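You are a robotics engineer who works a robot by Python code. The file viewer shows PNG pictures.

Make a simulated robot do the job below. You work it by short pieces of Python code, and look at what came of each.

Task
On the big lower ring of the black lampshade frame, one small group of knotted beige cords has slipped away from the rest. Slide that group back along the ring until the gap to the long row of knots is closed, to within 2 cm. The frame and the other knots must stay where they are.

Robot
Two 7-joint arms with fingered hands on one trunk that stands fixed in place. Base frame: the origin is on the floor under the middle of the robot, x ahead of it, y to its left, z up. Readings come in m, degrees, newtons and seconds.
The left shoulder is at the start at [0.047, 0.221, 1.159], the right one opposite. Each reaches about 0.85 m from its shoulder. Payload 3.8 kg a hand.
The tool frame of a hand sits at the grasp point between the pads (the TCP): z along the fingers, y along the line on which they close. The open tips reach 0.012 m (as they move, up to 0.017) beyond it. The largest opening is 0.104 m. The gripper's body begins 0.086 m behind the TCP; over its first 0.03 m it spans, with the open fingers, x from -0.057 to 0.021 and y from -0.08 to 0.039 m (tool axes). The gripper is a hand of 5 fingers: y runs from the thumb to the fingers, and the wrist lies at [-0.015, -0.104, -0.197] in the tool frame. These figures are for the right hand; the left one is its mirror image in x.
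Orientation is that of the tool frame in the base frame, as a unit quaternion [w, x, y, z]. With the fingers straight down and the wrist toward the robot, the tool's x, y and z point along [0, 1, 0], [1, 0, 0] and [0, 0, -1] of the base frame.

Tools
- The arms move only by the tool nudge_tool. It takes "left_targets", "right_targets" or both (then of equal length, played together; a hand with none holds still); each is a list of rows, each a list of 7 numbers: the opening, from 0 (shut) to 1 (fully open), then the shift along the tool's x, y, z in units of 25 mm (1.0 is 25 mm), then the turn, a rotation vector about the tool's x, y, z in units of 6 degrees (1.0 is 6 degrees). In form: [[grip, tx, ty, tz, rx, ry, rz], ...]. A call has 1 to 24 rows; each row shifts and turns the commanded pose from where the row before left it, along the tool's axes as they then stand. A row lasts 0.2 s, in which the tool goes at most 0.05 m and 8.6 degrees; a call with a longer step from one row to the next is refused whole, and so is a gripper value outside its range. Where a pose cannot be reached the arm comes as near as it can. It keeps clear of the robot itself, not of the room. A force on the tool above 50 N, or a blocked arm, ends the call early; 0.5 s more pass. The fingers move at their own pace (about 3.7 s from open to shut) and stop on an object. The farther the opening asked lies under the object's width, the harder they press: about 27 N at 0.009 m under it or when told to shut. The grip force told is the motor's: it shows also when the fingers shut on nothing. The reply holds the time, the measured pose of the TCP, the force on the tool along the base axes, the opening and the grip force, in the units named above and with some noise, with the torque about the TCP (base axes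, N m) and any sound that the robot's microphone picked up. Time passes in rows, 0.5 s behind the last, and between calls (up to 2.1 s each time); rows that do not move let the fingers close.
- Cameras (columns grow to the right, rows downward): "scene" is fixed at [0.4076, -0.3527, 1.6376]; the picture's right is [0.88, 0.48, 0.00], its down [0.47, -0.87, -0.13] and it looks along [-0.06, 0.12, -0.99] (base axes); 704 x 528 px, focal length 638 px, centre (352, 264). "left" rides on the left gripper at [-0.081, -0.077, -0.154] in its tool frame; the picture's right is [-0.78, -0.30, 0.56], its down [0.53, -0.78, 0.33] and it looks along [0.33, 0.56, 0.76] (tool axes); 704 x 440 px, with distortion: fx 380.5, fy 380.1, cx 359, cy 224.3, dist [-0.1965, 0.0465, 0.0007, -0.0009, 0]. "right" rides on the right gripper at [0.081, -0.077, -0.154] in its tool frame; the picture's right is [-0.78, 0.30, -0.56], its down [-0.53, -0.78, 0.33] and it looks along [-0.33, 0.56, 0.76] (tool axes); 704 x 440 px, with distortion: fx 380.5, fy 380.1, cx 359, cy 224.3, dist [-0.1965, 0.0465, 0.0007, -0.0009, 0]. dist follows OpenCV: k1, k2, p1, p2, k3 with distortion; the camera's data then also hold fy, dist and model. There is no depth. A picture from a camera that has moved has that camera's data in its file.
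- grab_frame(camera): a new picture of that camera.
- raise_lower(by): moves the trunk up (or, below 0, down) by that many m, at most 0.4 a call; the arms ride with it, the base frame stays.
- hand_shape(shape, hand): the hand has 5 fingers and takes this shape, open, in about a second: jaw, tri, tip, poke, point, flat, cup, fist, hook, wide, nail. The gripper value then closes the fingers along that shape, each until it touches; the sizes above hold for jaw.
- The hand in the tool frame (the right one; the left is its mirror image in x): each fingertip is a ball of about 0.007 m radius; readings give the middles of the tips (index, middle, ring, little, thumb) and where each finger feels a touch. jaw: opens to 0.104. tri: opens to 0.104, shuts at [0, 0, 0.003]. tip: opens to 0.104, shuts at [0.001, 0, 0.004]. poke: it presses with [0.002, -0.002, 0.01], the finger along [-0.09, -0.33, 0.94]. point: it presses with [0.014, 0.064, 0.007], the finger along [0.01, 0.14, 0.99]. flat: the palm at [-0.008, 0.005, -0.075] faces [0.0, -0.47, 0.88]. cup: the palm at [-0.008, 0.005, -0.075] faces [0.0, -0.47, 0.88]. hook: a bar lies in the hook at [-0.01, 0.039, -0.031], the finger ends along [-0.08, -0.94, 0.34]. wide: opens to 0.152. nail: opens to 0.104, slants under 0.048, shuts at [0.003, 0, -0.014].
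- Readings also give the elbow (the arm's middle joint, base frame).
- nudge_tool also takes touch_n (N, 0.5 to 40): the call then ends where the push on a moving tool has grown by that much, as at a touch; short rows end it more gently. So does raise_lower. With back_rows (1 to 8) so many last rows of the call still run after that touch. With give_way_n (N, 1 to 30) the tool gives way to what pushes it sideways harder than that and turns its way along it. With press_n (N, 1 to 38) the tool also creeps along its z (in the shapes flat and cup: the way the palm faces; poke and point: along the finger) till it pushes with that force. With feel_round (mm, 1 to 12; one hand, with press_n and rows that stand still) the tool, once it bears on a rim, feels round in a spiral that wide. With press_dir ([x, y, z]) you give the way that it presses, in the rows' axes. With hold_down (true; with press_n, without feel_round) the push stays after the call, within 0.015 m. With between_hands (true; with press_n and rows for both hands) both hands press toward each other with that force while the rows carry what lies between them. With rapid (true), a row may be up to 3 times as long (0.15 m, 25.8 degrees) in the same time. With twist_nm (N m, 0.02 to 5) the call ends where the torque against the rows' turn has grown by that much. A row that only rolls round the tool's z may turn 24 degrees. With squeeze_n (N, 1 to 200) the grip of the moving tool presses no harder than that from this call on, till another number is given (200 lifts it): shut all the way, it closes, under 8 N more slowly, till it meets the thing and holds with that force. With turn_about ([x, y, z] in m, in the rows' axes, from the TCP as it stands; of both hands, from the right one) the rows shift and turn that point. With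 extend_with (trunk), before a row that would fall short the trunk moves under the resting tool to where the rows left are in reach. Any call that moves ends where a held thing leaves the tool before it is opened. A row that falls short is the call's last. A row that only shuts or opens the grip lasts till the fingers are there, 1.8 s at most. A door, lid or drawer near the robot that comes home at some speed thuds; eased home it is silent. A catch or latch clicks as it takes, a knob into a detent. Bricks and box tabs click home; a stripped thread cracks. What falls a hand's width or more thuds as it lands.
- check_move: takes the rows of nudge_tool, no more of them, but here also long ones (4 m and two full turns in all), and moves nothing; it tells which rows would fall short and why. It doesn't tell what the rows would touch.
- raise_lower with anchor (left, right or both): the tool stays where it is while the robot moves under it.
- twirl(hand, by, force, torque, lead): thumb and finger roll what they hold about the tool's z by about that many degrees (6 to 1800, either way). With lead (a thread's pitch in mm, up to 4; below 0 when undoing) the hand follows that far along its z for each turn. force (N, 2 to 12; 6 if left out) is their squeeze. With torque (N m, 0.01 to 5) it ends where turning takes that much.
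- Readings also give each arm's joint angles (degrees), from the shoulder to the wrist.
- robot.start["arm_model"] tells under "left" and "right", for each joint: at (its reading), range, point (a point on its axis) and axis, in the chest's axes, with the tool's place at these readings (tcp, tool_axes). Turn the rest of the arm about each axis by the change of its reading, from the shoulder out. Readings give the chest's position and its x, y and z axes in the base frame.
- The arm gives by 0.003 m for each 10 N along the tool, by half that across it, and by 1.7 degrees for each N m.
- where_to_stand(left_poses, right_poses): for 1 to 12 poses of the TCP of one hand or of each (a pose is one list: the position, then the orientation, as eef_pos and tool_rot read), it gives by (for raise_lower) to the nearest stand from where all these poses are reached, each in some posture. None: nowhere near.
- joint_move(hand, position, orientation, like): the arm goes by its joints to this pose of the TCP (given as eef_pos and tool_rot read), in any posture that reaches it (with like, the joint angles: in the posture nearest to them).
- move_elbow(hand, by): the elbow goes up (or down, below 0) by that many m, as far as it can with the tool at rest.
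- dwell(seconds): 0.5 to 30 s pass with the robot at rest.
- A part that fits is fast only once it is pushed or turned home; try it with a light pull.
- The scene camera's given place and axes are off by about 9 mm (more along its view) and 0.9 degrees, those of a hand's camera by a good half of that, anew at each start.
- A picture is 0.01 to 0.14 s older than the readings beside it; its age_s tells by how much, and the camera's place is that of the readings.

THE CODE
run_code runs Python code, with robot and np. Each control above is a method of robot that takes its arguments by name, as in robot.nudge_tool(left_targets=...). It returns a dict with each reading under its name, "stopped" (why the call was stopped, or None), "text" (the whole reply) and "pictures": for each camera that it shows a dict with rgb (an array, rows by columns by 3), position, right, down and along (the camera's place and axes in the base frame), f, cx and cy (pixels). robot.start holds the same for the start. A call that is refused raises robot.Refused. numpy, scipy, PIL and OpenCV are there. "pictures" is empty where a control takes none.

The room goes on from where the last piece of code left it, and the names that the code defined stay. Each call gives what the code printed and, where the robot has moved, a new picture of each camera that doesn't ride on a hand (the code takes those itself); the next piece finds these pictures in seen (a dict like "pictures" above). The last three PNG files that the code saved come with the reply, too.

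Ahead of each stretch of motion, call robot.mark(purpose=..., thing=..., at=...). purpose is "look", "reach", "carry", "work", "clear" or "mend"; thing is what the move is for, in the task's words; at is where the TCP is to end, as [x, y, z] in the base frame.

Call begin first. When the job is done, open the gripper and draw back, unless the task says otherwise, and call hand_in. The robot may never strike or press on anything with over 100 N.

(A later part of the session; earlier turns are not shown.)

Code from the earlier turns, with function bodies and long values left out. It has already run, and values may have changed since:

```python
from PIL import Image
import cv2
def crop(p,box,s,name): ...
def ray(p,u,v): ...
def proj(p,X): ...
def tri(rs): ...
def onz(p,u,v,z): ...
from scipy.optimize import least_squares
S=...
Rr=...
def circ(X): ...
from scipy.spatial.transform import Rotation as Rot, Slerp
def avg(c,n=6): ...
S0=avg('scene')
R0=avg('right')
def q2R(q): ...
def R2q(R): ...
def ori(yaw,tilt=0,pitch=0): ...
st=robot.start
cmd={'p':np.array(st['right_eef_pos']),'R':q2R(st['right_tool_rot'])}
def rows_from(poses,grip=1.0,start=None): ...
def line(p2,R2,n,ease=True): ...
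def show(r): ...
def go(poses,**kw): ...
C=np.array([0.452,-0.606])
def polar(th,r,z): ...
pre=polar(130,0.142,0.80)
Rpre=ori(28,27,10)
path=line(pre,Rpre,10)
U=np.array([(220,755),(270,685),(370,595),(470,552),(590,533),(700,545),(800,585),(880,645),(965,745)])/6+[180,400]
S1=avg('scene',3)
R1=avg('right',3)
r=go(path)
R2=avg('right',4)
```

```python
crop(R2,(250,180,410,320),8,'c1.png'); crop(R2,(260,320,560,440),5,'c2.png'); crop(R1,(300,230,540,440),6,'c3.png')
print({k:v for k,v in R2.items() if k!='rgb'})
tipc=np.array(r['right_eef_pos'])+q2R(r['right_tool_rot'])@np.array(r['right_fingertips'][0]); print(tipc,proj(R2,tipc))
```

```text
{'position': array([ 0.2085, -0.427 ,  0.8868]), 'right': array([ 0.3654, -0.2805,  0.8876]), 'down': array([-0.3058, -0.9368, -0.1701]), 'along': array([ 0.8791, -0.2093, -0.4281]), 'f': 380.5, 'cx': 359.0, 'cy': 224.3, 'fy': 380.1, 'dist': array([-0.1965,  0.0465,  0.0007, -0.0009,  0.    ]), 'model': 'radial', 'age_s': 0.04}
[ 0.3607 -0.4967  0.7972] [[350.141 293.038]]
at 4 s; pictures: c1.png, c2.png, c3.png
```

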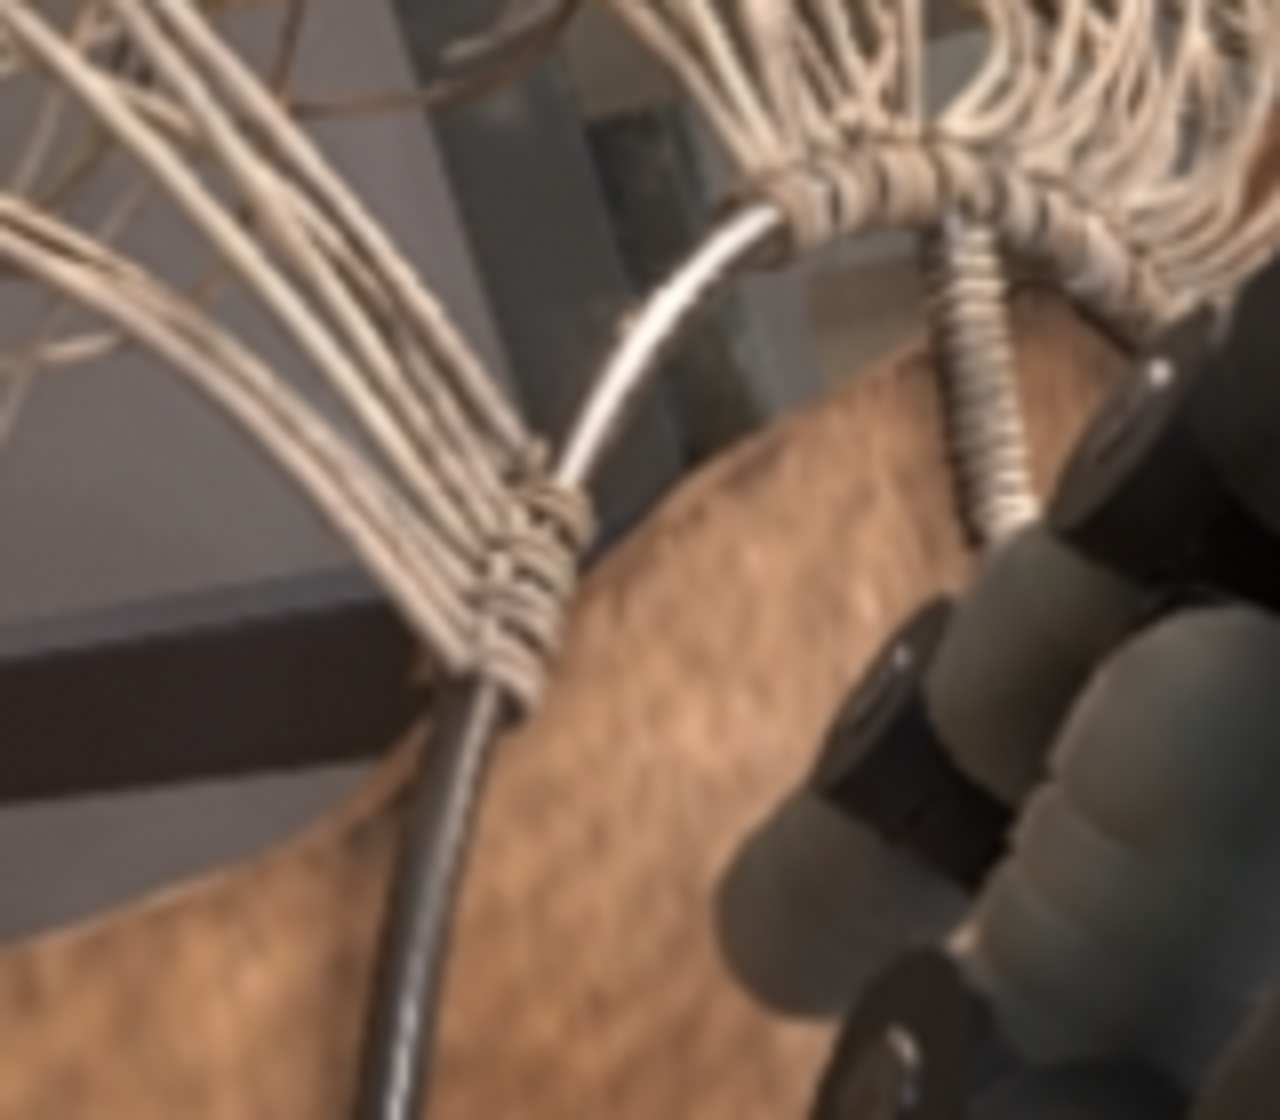

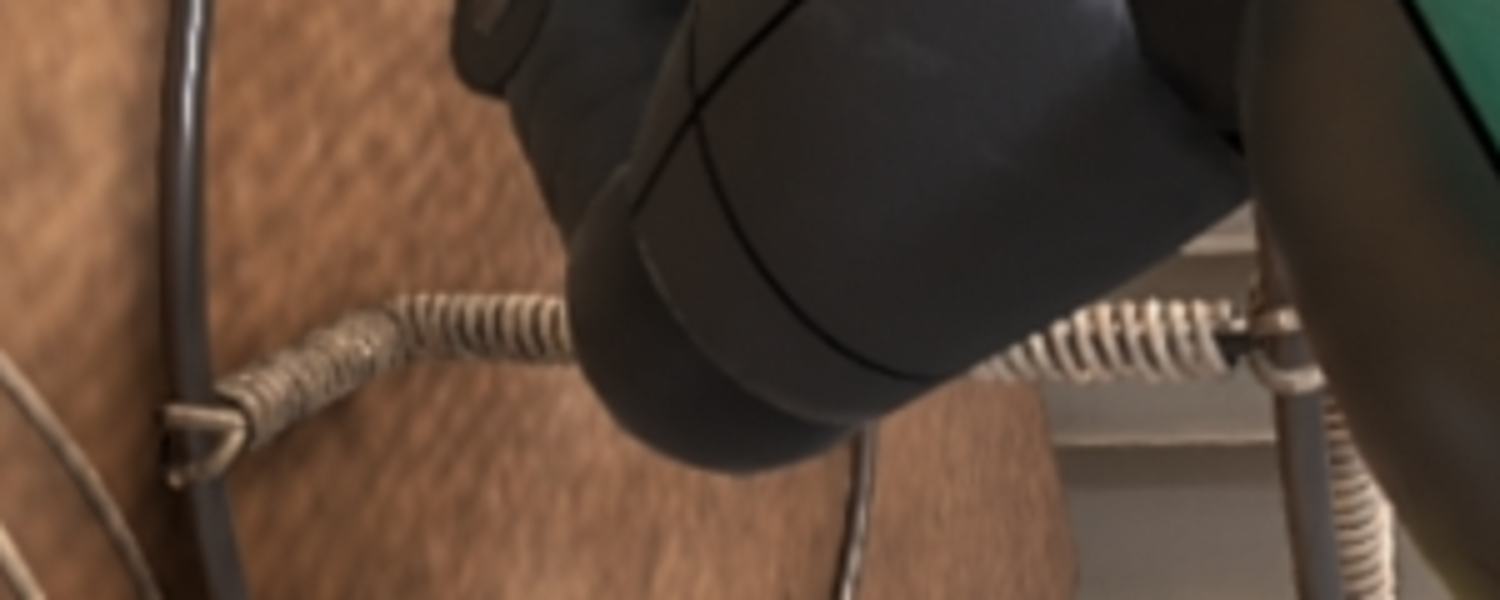

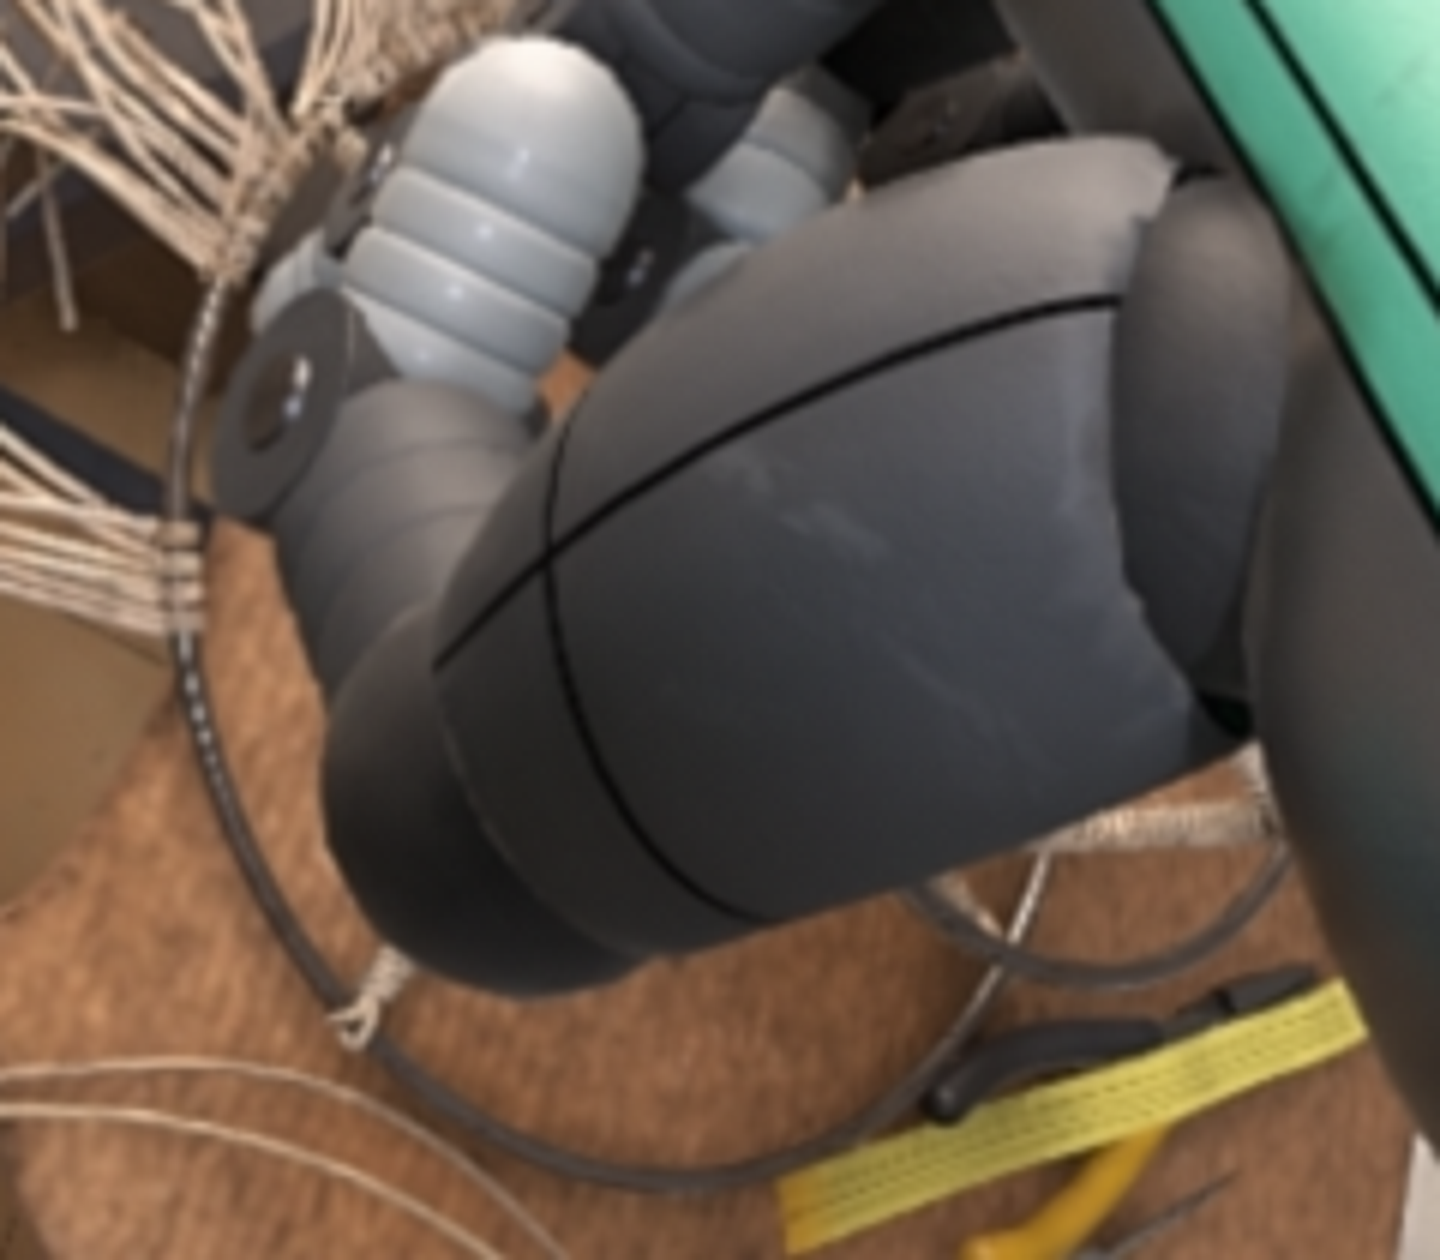

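```python
def corr(p,e):
    M=np.stack([p['right'],p['down'],p['along']],1); u,_,vt=np.linalg.svd(M); M=u@vt
    q=dict(p); q['position']=p['position']+M@e[:3]; M2=M@Rot.from_rotvec(e[3:]).as_matrix()
    q['right'],q['down'],q['along']=M2.T; return q
A=np.array
ringS=S+0.5
ringR1=np.r_[Rr[:-1]+0.5, A([(207,315),(183,420),(178,490),(190,690),(225,820),(290,950),(420,1085),(560,1160),(690,1180),(860,1135),(960,1035),(1035,880)])/6+[300,230]]
ringR2=np.r_[A([(735,238),(660,315),(600,405),(568,470),(462,720),(430,850),(405,980),(392,1100)])/8+[250,180],A([(186,100),(183,250),(192,370),(220,580),(860,480),(850,580)])/5+[260,320]]
feat={ # on ring: scene, R1, R2
'g0':((286.0,440.9),(330.3,334.8),(250+475/8,180+680/8)),
'g1':((301.0,441.0),(330.0,316.7),(250+550/8,180+505/8)),
're':((336.3,452.0),(336.3,276.5),(250+762/8,180+220/8)),
'sp1':((180+303/6,400+378/6),(300+355/6,230+1025/6),(260+200/5,320+440/5))}
free={'fc':((474,297),(110.3,214),(20.5,82.5)),'t1':((365,313),(155,251.3),(129.5,3.5)),'t2':((312.5,324),(162,325),(40,90)),'t3':((317.5,325.3),(152.5,316.7),(42,57.5))}
tip0=A(st['right_eef_pos'])+q2R(st['right_tool_rot'])@A([0.006,0.0585,0.003])
tip2=A(r['right_eef_pos'])+q2R(r['right_tool_rot'])@A([0.0026,0.0,0.0031])
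def ringpt(g,th):
    th=np.atleast_1d(th); x=g[3]*np.cos(th); y=g[3]*np.sin(th); return np.c_[g[0]+x,g[1]+y,g[2]+g[4]*x+g[5]*y]
TH=np.radians(np.arange(0,360,0.5))
def ringres(p,g,obs):
    uv=proj(p,ringpt(g,TH)); out=[]
    for o in obs:
        i=np.argmin(((uv-o)**2).sum(1)); t=uv[(i+1)%len(uv)]-uv[i-1]; t/=np.linalg.norm(t); d=o-uv[i]; out.append(t[0]*d[1]-t[1]*d[0])
    return A(out)
def res(x):
    es,er,g,an,F=x[:6],x[6:12],x[12:18],x[18:22],x[22:].reshape(-1,3)
    cs=[corr(S0,es),corr(R1,er),corr(R2,er)]
    o=[es/[.006,.006,.01,.01,.01,.01],er/[.003,.003,.004,.006,.006,.006],g[4:]/0.015]
    for c,ob in zip(cs,[ringS,ringR1,ringR2]): o.append(ringres(c,g,ob)/0.6)
    for a,ob in zip(an,feat.values()):
        for c,q in zip(cs,ob): o.append((proj(c,ringpt(g,a))[0]-q)/0.9)
    for X,ob in zip(F,free.values()):
        for c,q in zip(cs,ob): o.append((proj(c,X)[0]-q)/1.0)
    o.append([F[0,2]/0.003])
    o.append((proj(cs[2],tip2)[0]-[353.5,294])/1.2); o.append((proj(cs[1],tip0)[0]-[379,201.3])/2.5)
    return np.concatenate(o)
F0=[tri([ray(c,*q) for c,q in zip([S0,R1,R2],ob)])[0] for ob in free.values()]
x0=np.r_[np.zeros(12),.452,-.606,.755,.125,0,0,np.radians([121,112,89,159]),np.ravel(F0)]
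sol=least_squares(res,x0,loss='soft_l1',x_scale=0.01); x=sol.x
sd=np.sqrt(np.diag(np.linalg.inv(sol.jac.T@sol.jac)))
es,er,g,an=x[:6],x[6:12],x[12:18],x[18:22]
print(es,er,g,sd[12:18],np.degrees(an),x[22:].reshape(-1,3),sep='\n'); print(np.round(res(x),1)); print(ringpt(g,an))
cR2=corr(R2,er); cS=corr(S1,es); cR1=corr(R1,er)
for q in [(200,880),(330,810),(410,740),(600,560),(700,470),(900,350)]: print('edge',onz(cR2,250+q[0]/8,180+q[1]/8,g[2]-0.004))
for q in [(330,505),(385,555),(460,585),(560,635)]: print('edgeS',onz(cS,180+q[0]/4,300+q[1]/4,g[2]-0.004))
print('loose',tri([ray(cR1,247.5,417.5),ray(cR2,96,268.5),ray(cS,231,370)]))
```

```text
[ 0.0067 -0.0096 -0.0061  0.0016  0.003   0.0085]
[-0.0009  0.001   0.0025  0.0067 -0.004  -0.0007]
[ 0.4531 -0.5964  0.7584  0.1261 -0.0049 -0.0035]
[0.0021 0.0009 0.001  0.0009 0.0047 0.0046]
[120.6405 111.8816  89.0376 157.7247]
[[ 0.6249 -0.0699 -0.0001]
 [ 0.4014 -0.2806  0.6668]
 [ 0.3362 -0.3329  0.6372]
 [ 0.337  -0.3176  0.6502]]
[ 1.1 -1.6 -0.6  0.2  0.3  0.8 -0.3  0.3  0.6  1.1 -0.7 -0.1 -0.3 -0.2
 -0.   0.4 -1.6 -1.   0.   0.1  0.1  0.2 -0.1 -0.1 -0.4  0.9  0.2 -0.3
 -0.9  0.4 -0.8 -0.9  0.2  0.8  0.2  1.5  0.3 -1.1 -0.4  1.2  0.9 -0.1
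  0.6  0.2 -0.5  0.2  1.1  1.4 -0.8 -1.6 -1.1  1.7  0.5 -0.5  0.6 -0.1
 -0.7 -1.4  0.6  0.4  0.5 -0.2 -0.3  0.  -0.6  1.  -1.2  0.4  0.8 -0.2
 -0.2  0.2  0.2  0.3 -0.   0.2 -1.   1.1 -0.3 -1.2 -0.1  0.6  0.8  0.3
  0.1  0.4  0.3 -0.  -0.4 -0.1 -0.4  0.3 -0.2  0.4 -0.3 -0.3 -0.  -0.
  0.   0.5 -0.  -0.  -0.1 -0.2 -0.   0.5  0.4 -0.2 -0.3 -0.2 -0.4 -9.6
 -0.1 -0.2  0.2  0.3 -0.  -0.2 -0.2 -0.1  1.1]
[[ 0.3889 -0.4879  0.7584]
 [ 0.4062 -0.4794  0.7582]
 [ 0.4553 -0.4703  0.758 ]
 [ 0.3365 -0.5486  0.7588]]
edge [ 0.3573 -0.4882  0.7544]
edge [ 0.3726 -0.4903  0.7544]
edge [ 0.3841 -0.49    0.7544]
edge [ 0.4166 -0.4883  0.7544]
edge [ 0.4369 -0.4875  0.7544]
edge [ 0.483  -0.4909  0.7544]
edgeS [ 0.3504 -0.4872  0.7544]
edgeS [ 0.375  -0.4929  0.7544]
edgeS [ 0.4022 -0.4897  0.7544]
edgeS [ 0.4399 -0.4882  0.7544]
loose (array([ 0.2759, -0.4409,  0.7509]), [np.float64(0.001398076942722517), np.float64(6.10608907045464e-05), np.float64(0.0014522405803311699)])
at 4 s; pictures: none, as the robot has not moved
```

```python
C=g[:2].copy(); TIP=A([0.0026,-0.0003,0.003])
def tp(th,rad,z,yaw=None):
    if yaw is None: yaw=np.interp(th,[100,128],[12,28])
    R=ori(yaw,27,10); return (polar(th,rad,z)-R@TIP,R)
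p,R=tp(127,0.135,0.7645)
robot.mark(purpose='reach',thing='small group of knotted beige cords',at=[float(v) for v in p])
r=go(line(p,R,6),touch_n=4)
def look(r,tag='a'):
    Rn=avg('right',4); c=corr(Rn,er)
    t=A(r['right_eef_pos'])+q2R(r['right_tool_rot'])@A(r['right_fingertips'][0]); d=t[:2]-C
    print('tip',t,'th',np.degrees(np.arctan2(d[1],d[0])),'rad',np.linalg.norm(d))
    s=8; box=(280,210,440,350)
    im=A(Image.fromarray(Rn['rgb']).crop(box).resize((160*s,140*s),Image.BICUBIC))
    for q in proj(c,ringpt(g,np.radians(np.arange(60,170,3)))): cv2.circle(im,tuple(int(v) for v in (q-box[:2])*s),3,(0,255,0),-1)
    for q in proj(c,ringpt(g,an)): cv2.circle(im,tuple(int(v) for v in (q-box[:2])*s),6,(255,0,0),-1)
    q=proj(c,t)[0]; cv2.circle(im,tuple(int(v) for v in (q-box[:2])*s),5,(0,128,255),-1)
    Image.fromarray(im).save('c1.png')
    im=A(Image.fromarray(Rn['rgb']).resize((1408,880),Image.BICUBIC))
    for q in proj(c,ringpt(g,an)): cv2.circle(im,tuple(int(v) for v in q*2),3,(255,0,0),-1)
    Image.fromarray(im).save('c2.png')
    return c
R3=look(r)
```

```text
time_s: 5.9
right_eef_pos: [0.3723, -0.4909, 0.7692]
right_tool_rot: [0.242, 0.488, 0.838, -0.048]
right_contact_force: [-0.3, -0.2, 0.9]
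right_ft_torque: [0.0, 0.0, -0.01]
right_grip_width: 0.0
right_grip_force: 0.0
right_shape: poke
right_fingertips: [[0.0026, -0.0005, 0.0028], [-0.0089, -0.0042, -0.0471], [-0.0245, -0.0066, -0.0552], [-0.0371, -0.0075, -0.0618], [0.0058, -0.0022, -0.0407]]
right_joint angles: [-26.9, 24.5, 38.0, 112.4, 65.6, -47.9, -70.1]
right_elbow: [-0.0773, -0.3577, 0.9338]
right joints allow a turn about the tool's z of: [40.0, -180.0]
trunk travel left (down, up): [-0.236, 0.22]
stopped None cmd [ 0.3721 -0.4895  0.7684]
tip [ 0.3718 -0.49    0.7655] th 127.39597389785551 rad 0.1339003753036696
at 6 s; pictures: scene, c1.png, c2.png
```

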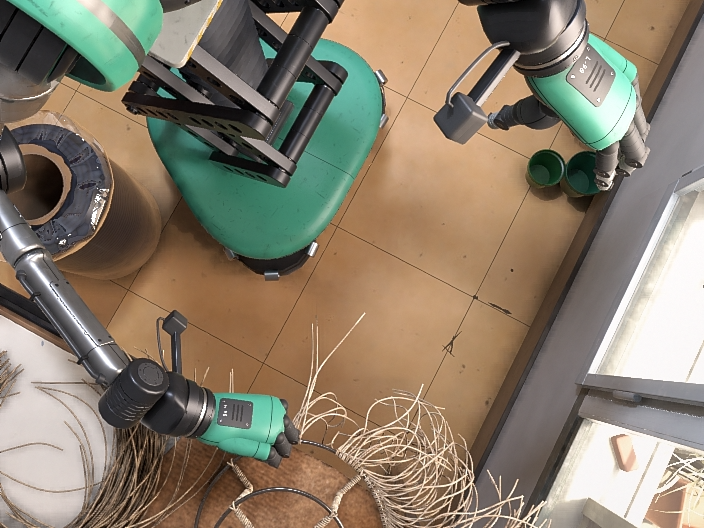

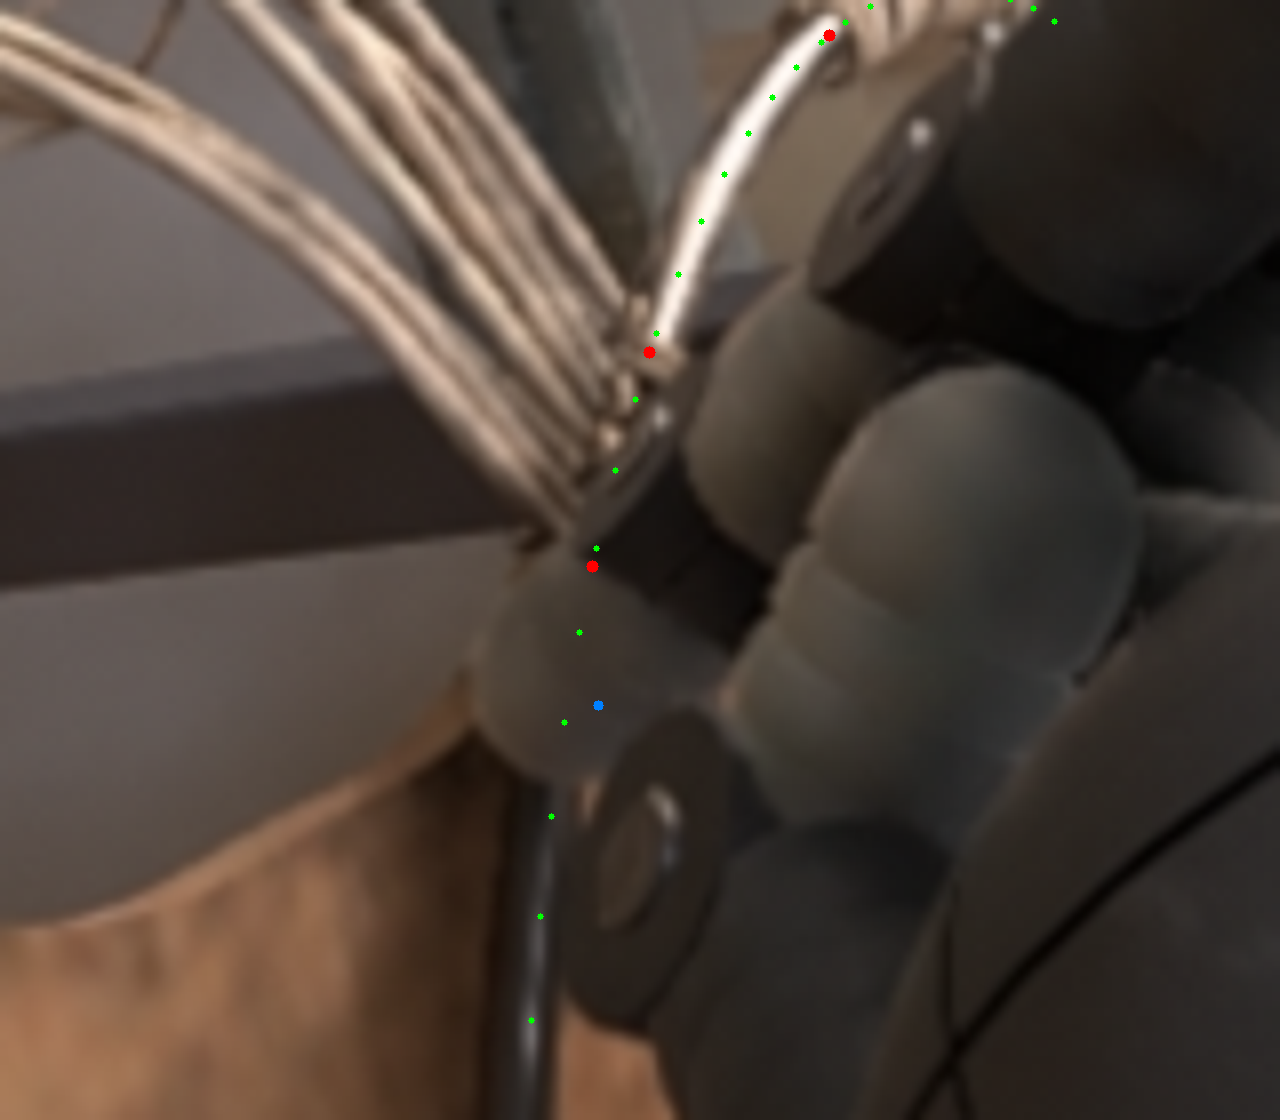

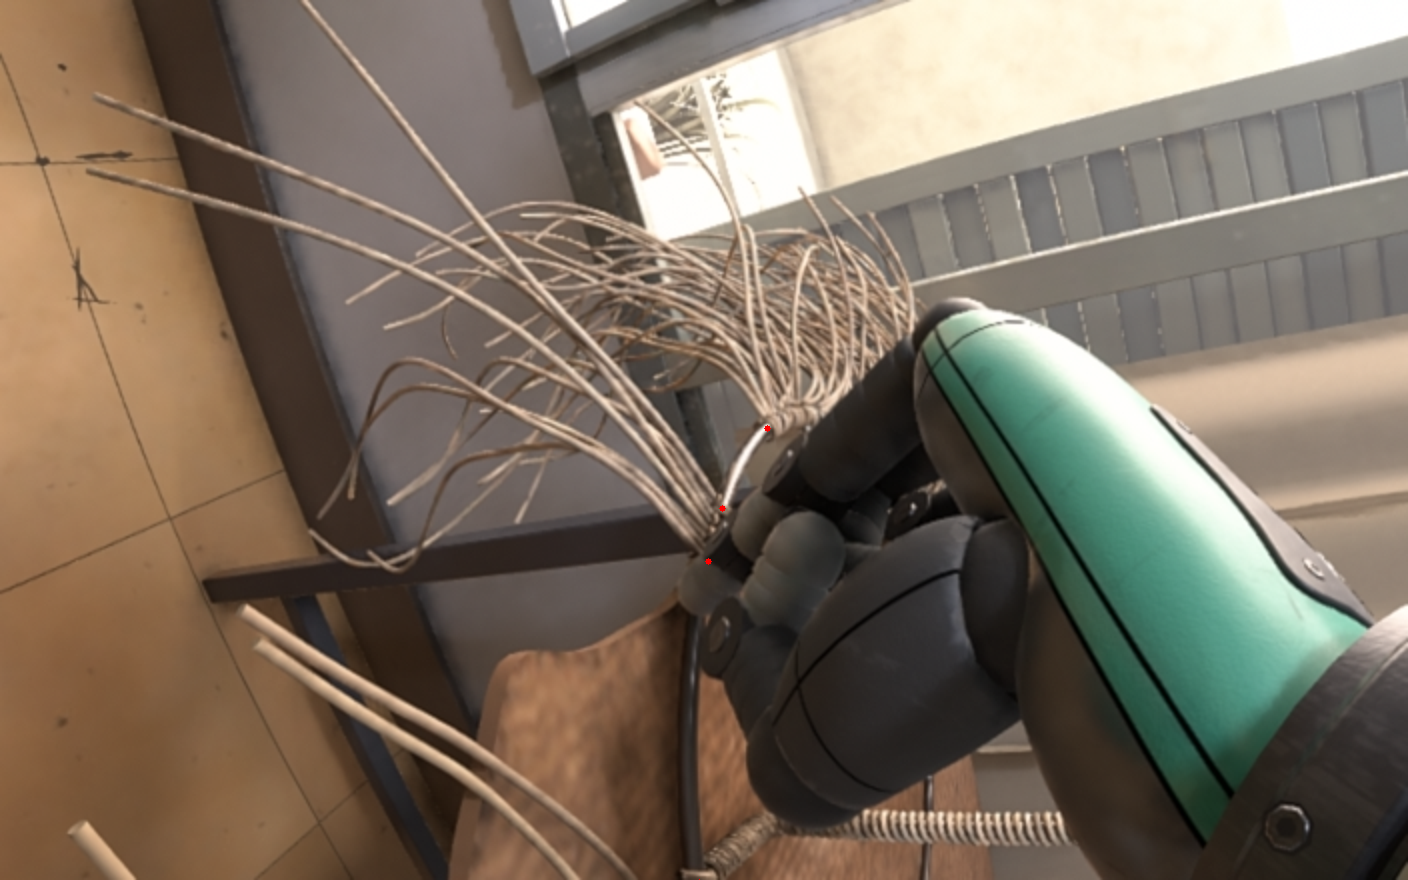

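```python
S3=avg('scene',4)
robot.mark(purpose='work',thing='small group of knotted beige cords',at=[float(v) for v in tp(102,0.136,0.762)[0]])
ps=[tp(125.5,0.1355,0.7635),tp(124,0.136,0.7627),tp(122.5,0.136,0.7623),tp(121,0.136,0.762),tp(119.5,0.136,0.762),tp(118,0.136,0.762)]
r=go(ps,touch_n=5)
R4=look(r); S4=avg('scene',4)
def cmp(a,b,name='c3.png',box=(190,300,490,528),s=4):
    ga=a['rgb'].mean(2); gb=b['rgb'].mean(2)
    crop({'rgb':np.dstack([ga,gb,gb]).astype(np.uint8)},box,s,name)
cmp(S1,S4)
```

```text
time_s: 7.6
right_eef_pos: [0.3887, -0.4775, 0.7675]
right_tool_rot: [0.239, 0.523, 0.816, -0.06]
right_contact_force: [-1.5, 1.2, 0.0]
right_ft_torque: [-0.02, 0.0, 0.01]
right_grip_width: 0.0
right_grip_force: 0.0
right_shape: poke
right_fingertips: [[0.0026, -0.0005, 0.0028], [-0.0089, -0.0042, -0.0471], [-0.0245, -0.0066, -0.0552], [-0.0371, -0.0075, -0.0618], [0.0058, -0.0022, -0.0407]]
right_joint angles: [-23.4, 22.1, 34.5, 114.4, 53.8, -47.3, -59.9]
right_elbow: [-0.0656, -0.3457, 0.9197]
right joints allow a turn about the tool's z of: [30.0, -190.0]
trunk travel left (down, up): [-0.236, 0.22]
stopped None cmd [ 0.3894 -0.4772  0.7659]
tip [ 0.3883 -0.4766  0.7638] th 118.42606488563227 rad 0.13623267831262964
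at 8 s; pictures: scene, c1.png, c2.png, c3.png
```

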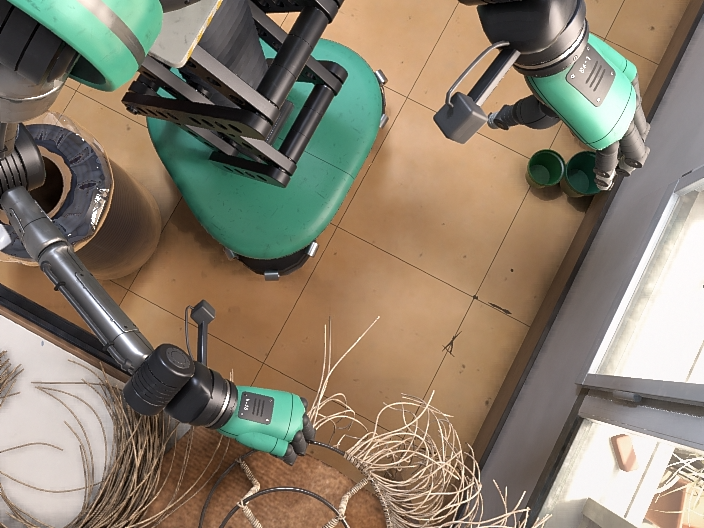

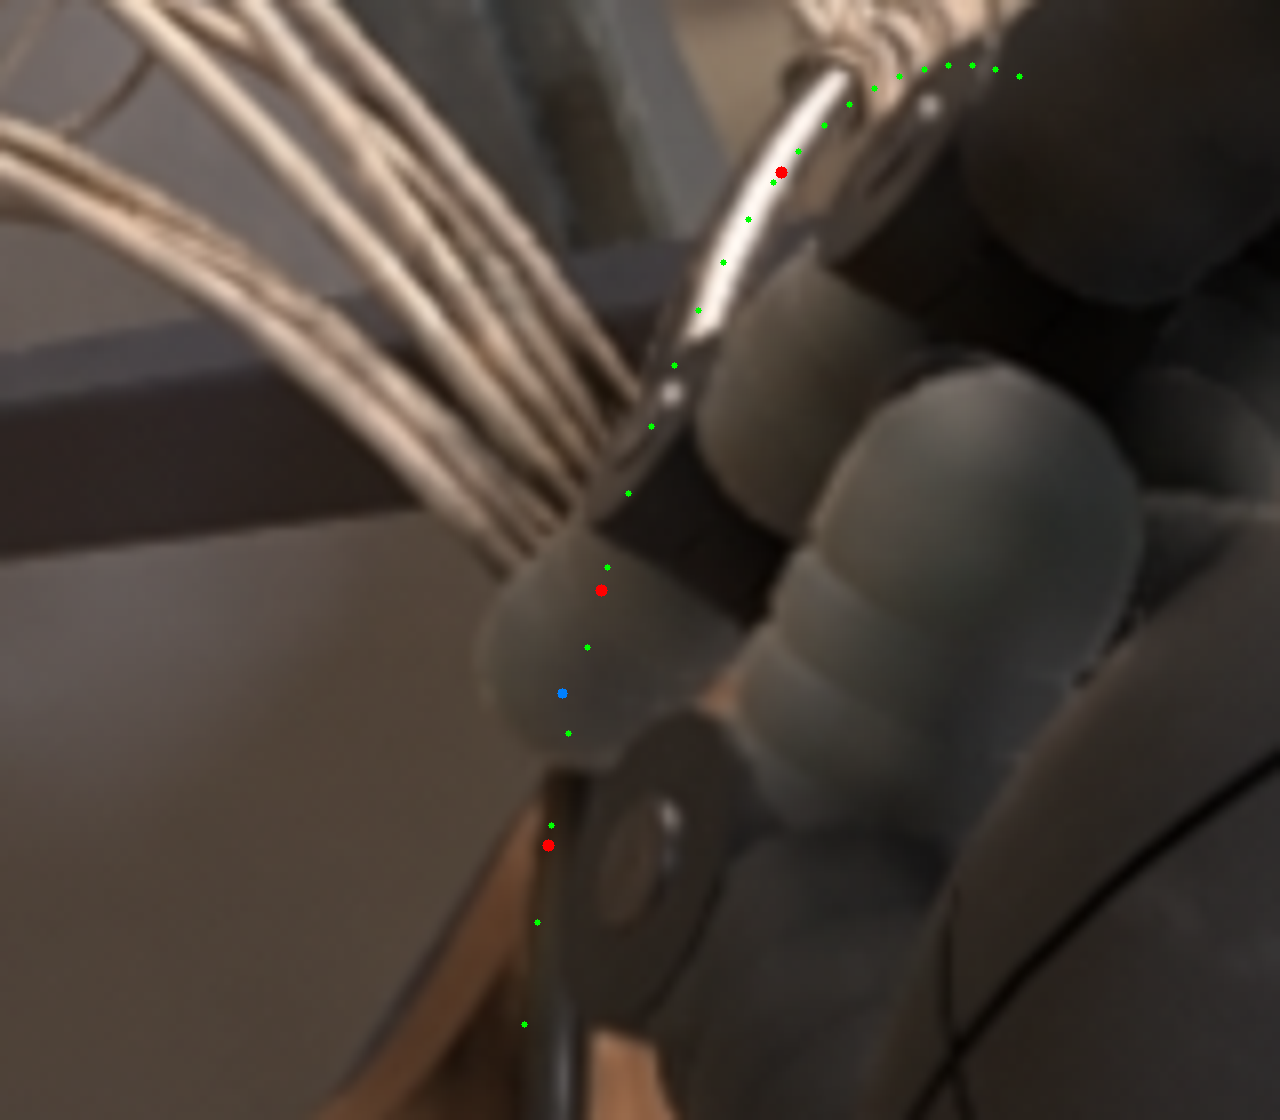

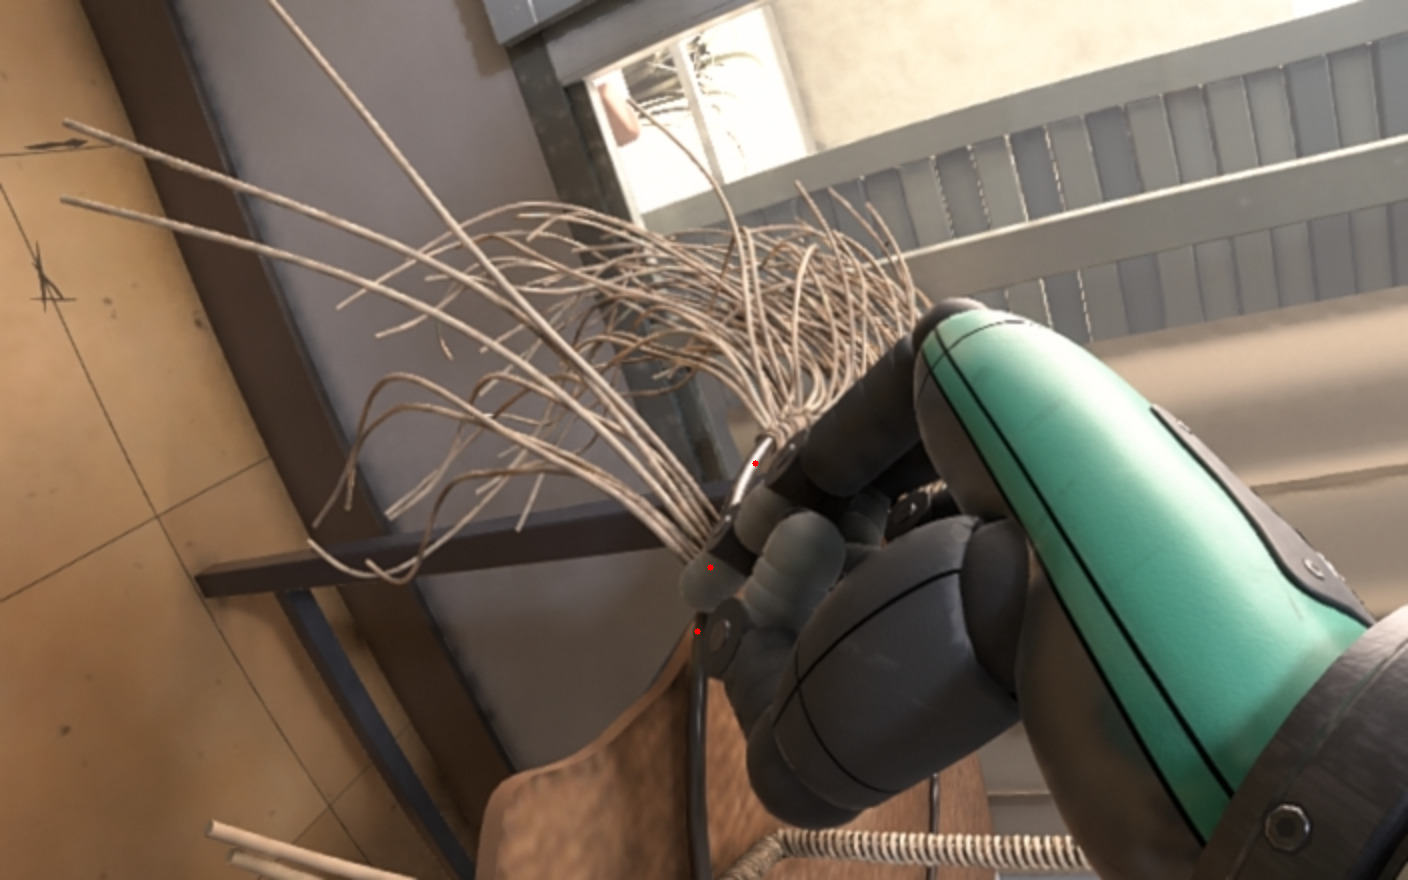

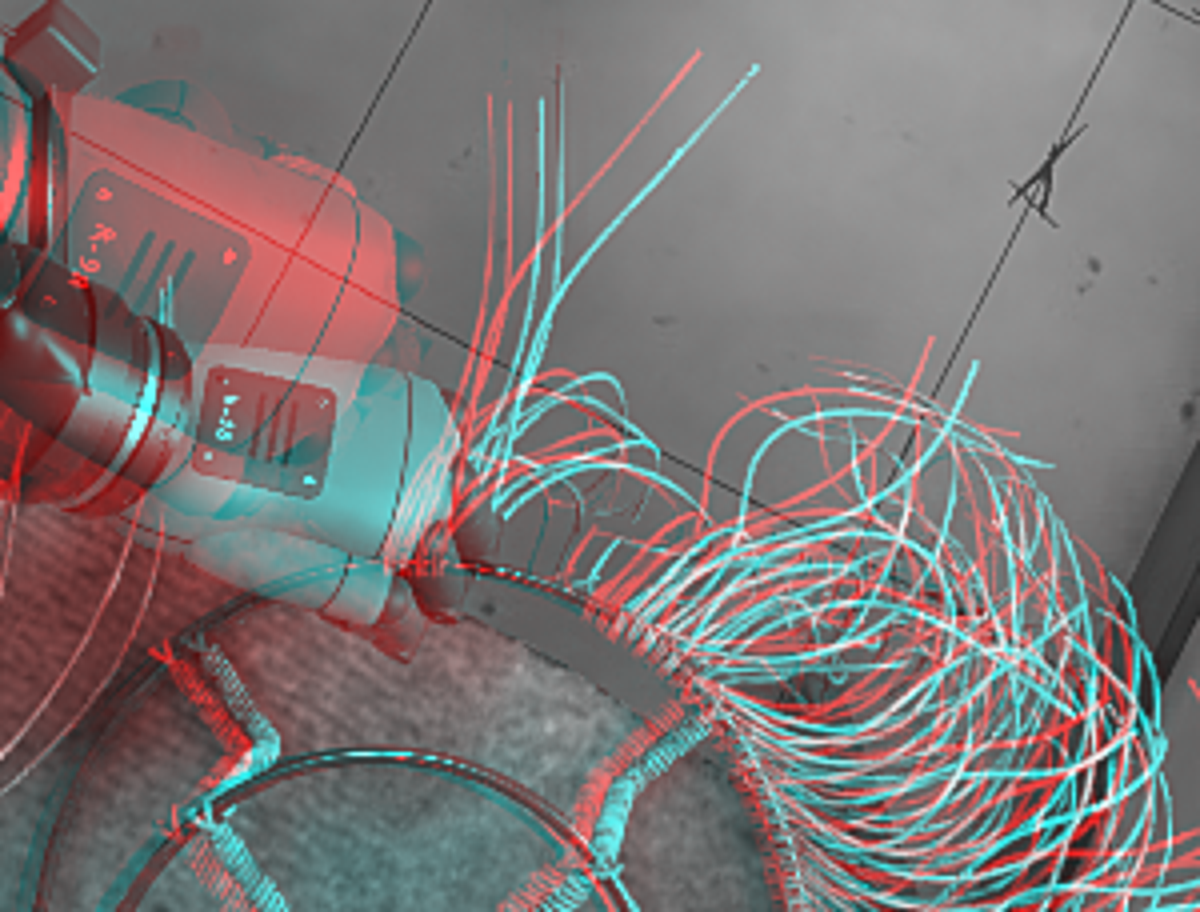

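```python
crop(S1,(190,380,440,528),6,'c1.png'); crop(S4,(190,380,440,528),6,'c2.png'); cmp(S1,S3)
def rigid(a,b):
    ma,mb=a.mean(0),b.mean(0); H=(a-ma).T@(b-mb); t=np.arctan2(H[0,1]-H[1,0],H[0,0]+H[1,1]); R=A([[np.cos(t),-np.sin(t)],[np.sin(t),np.cos(t)]])
    return R,mb-R@ma,np.degrees(t),np.abs((a@R.T+mb-R@ma)-b).max()
f=lambda q,z:onz(cS,190+q[0]/4,300+q[1]/4,z)[:2]
a=A([f((163,650),.758),f((572,857),.868),f((172,828),.868),f((587,608),.758)]); b=A([f((192,640),.758),f((605,865),.868),f((197,819),.868),f((618,617),.758)])
Rf,tf,ang,e=rigid(a,b); print(ang,Rf@C+tf-C,e)
for q0,q1,z in [((700,52),(756,67),.667),((490,95),(541,98),.637)]:
    u=f(q0,z)-C; v=Rf.T@(f(q1,z)-tf)-C; print(np.degrees(np.arctan2(v[1],v[0])-np.arctan2(u[1],u[0])),np.linalg.norm(u),np.linalg.norm(v))
print(r['text']); print(r.keys())
Fs=[robot.grab_frame(camera='right') for i in range(2)]; print(Fs[0]['text'])
```

```text
-2.3393582656937135 [0.0052 0.0028] 0.0012836553951695584
-0.6251479089470544 0.32065391049262537 0.32056656594075894
-0.4850300784669932 0.2894463050540814 0.2895713935199111
time_s: 7.6
left_eef_pos: [0.4901, -0.0866, 1.06]
left_tool_rot: [0.001, 0.708, 0.706, 0.0]
left_contact_force: [-0.3, -1.1, 0.3]
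left_ft_torque: [-0.03, 0.02, -0.01]
left_grip_width: 0.1034
left_grip_force: 0.1
left_shape: jaw
left_fingertips: [[-0.0056, 0.0579, 0.0029], [0.011, 0.0589, 0.0033], [0.0282, 0.0597, -0.0002], [0.0433, 0.0566, -0.0189], [-0.0008, -0.0591, 0.0022]]
left_joint angles: [105.0, 11.4, -81.7, 96.5, -118.4, 94.8, -98.2]
left_elbow: [0.3358, 0.2534, 1.2]
right_eef_pos: [0.3887, -0.4775, 0.7675]
right_tool_rot: [0.239, 0.523, 0.816, -0.06]
right_contact_force: [-1.5, 1.2, 0.0]
right_ft_torque: [-0.02, 0.0, 0.01]
right_grip_width: 0.0
right_grip_force: 0.0
right_shape: poke
right_fingertips: [[0.0026, -0.0005, 0.0028], [-0.0089, -0.0042, -0.0471], [-0.0245, -0.0066, -0.0552], [-0.0371, -0.0075, -0.0618], [0.0058, -0.0022, -0.0407]]
right_joint angles: [-23.4, 22.1, 34.5, 114.4, 53.8, -47.3, -59.9]
right_elbow: [-0.0656, -0.3457, 0.9197]
right joints allow a turn about the tool's z of: [30.0, -190.0]
trunk travel left (down, up): [-0.236, 0.22]
chest position: [0.0066, 0.0005, 1.164]
chest axes: [[0.9918, 0.0, -0.1276], [0.0, 1.0, 0.0], [0.1276, 0.0, 0.9918]]
dict_keys(['stopped', 'text', 'time_s', 'left_eef_pos', 'left_tool_rot', 'left_contact_force', 'left_ft_torque', 'left_grip_width', 'left_grip_force', 'left_shape', 'left_fingertips', 'left_joint angles', 'left_elbow', 'right_eef_pos', 'right_tool_rot', 'right_contact_force', 'right_ft_torque', 'right_grip_width', 'right_grip_force', 'right_shape', 'right_fingertips', 'right_joint angles', 'right_elbow', "right joints allow a turn about the tool's z of", 'trunk travel left (down, up)', 'chest position', 'chest axes', 'pictures'])
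taken
at 8 s; pictures: c1.png, c2.png, c3.png
```

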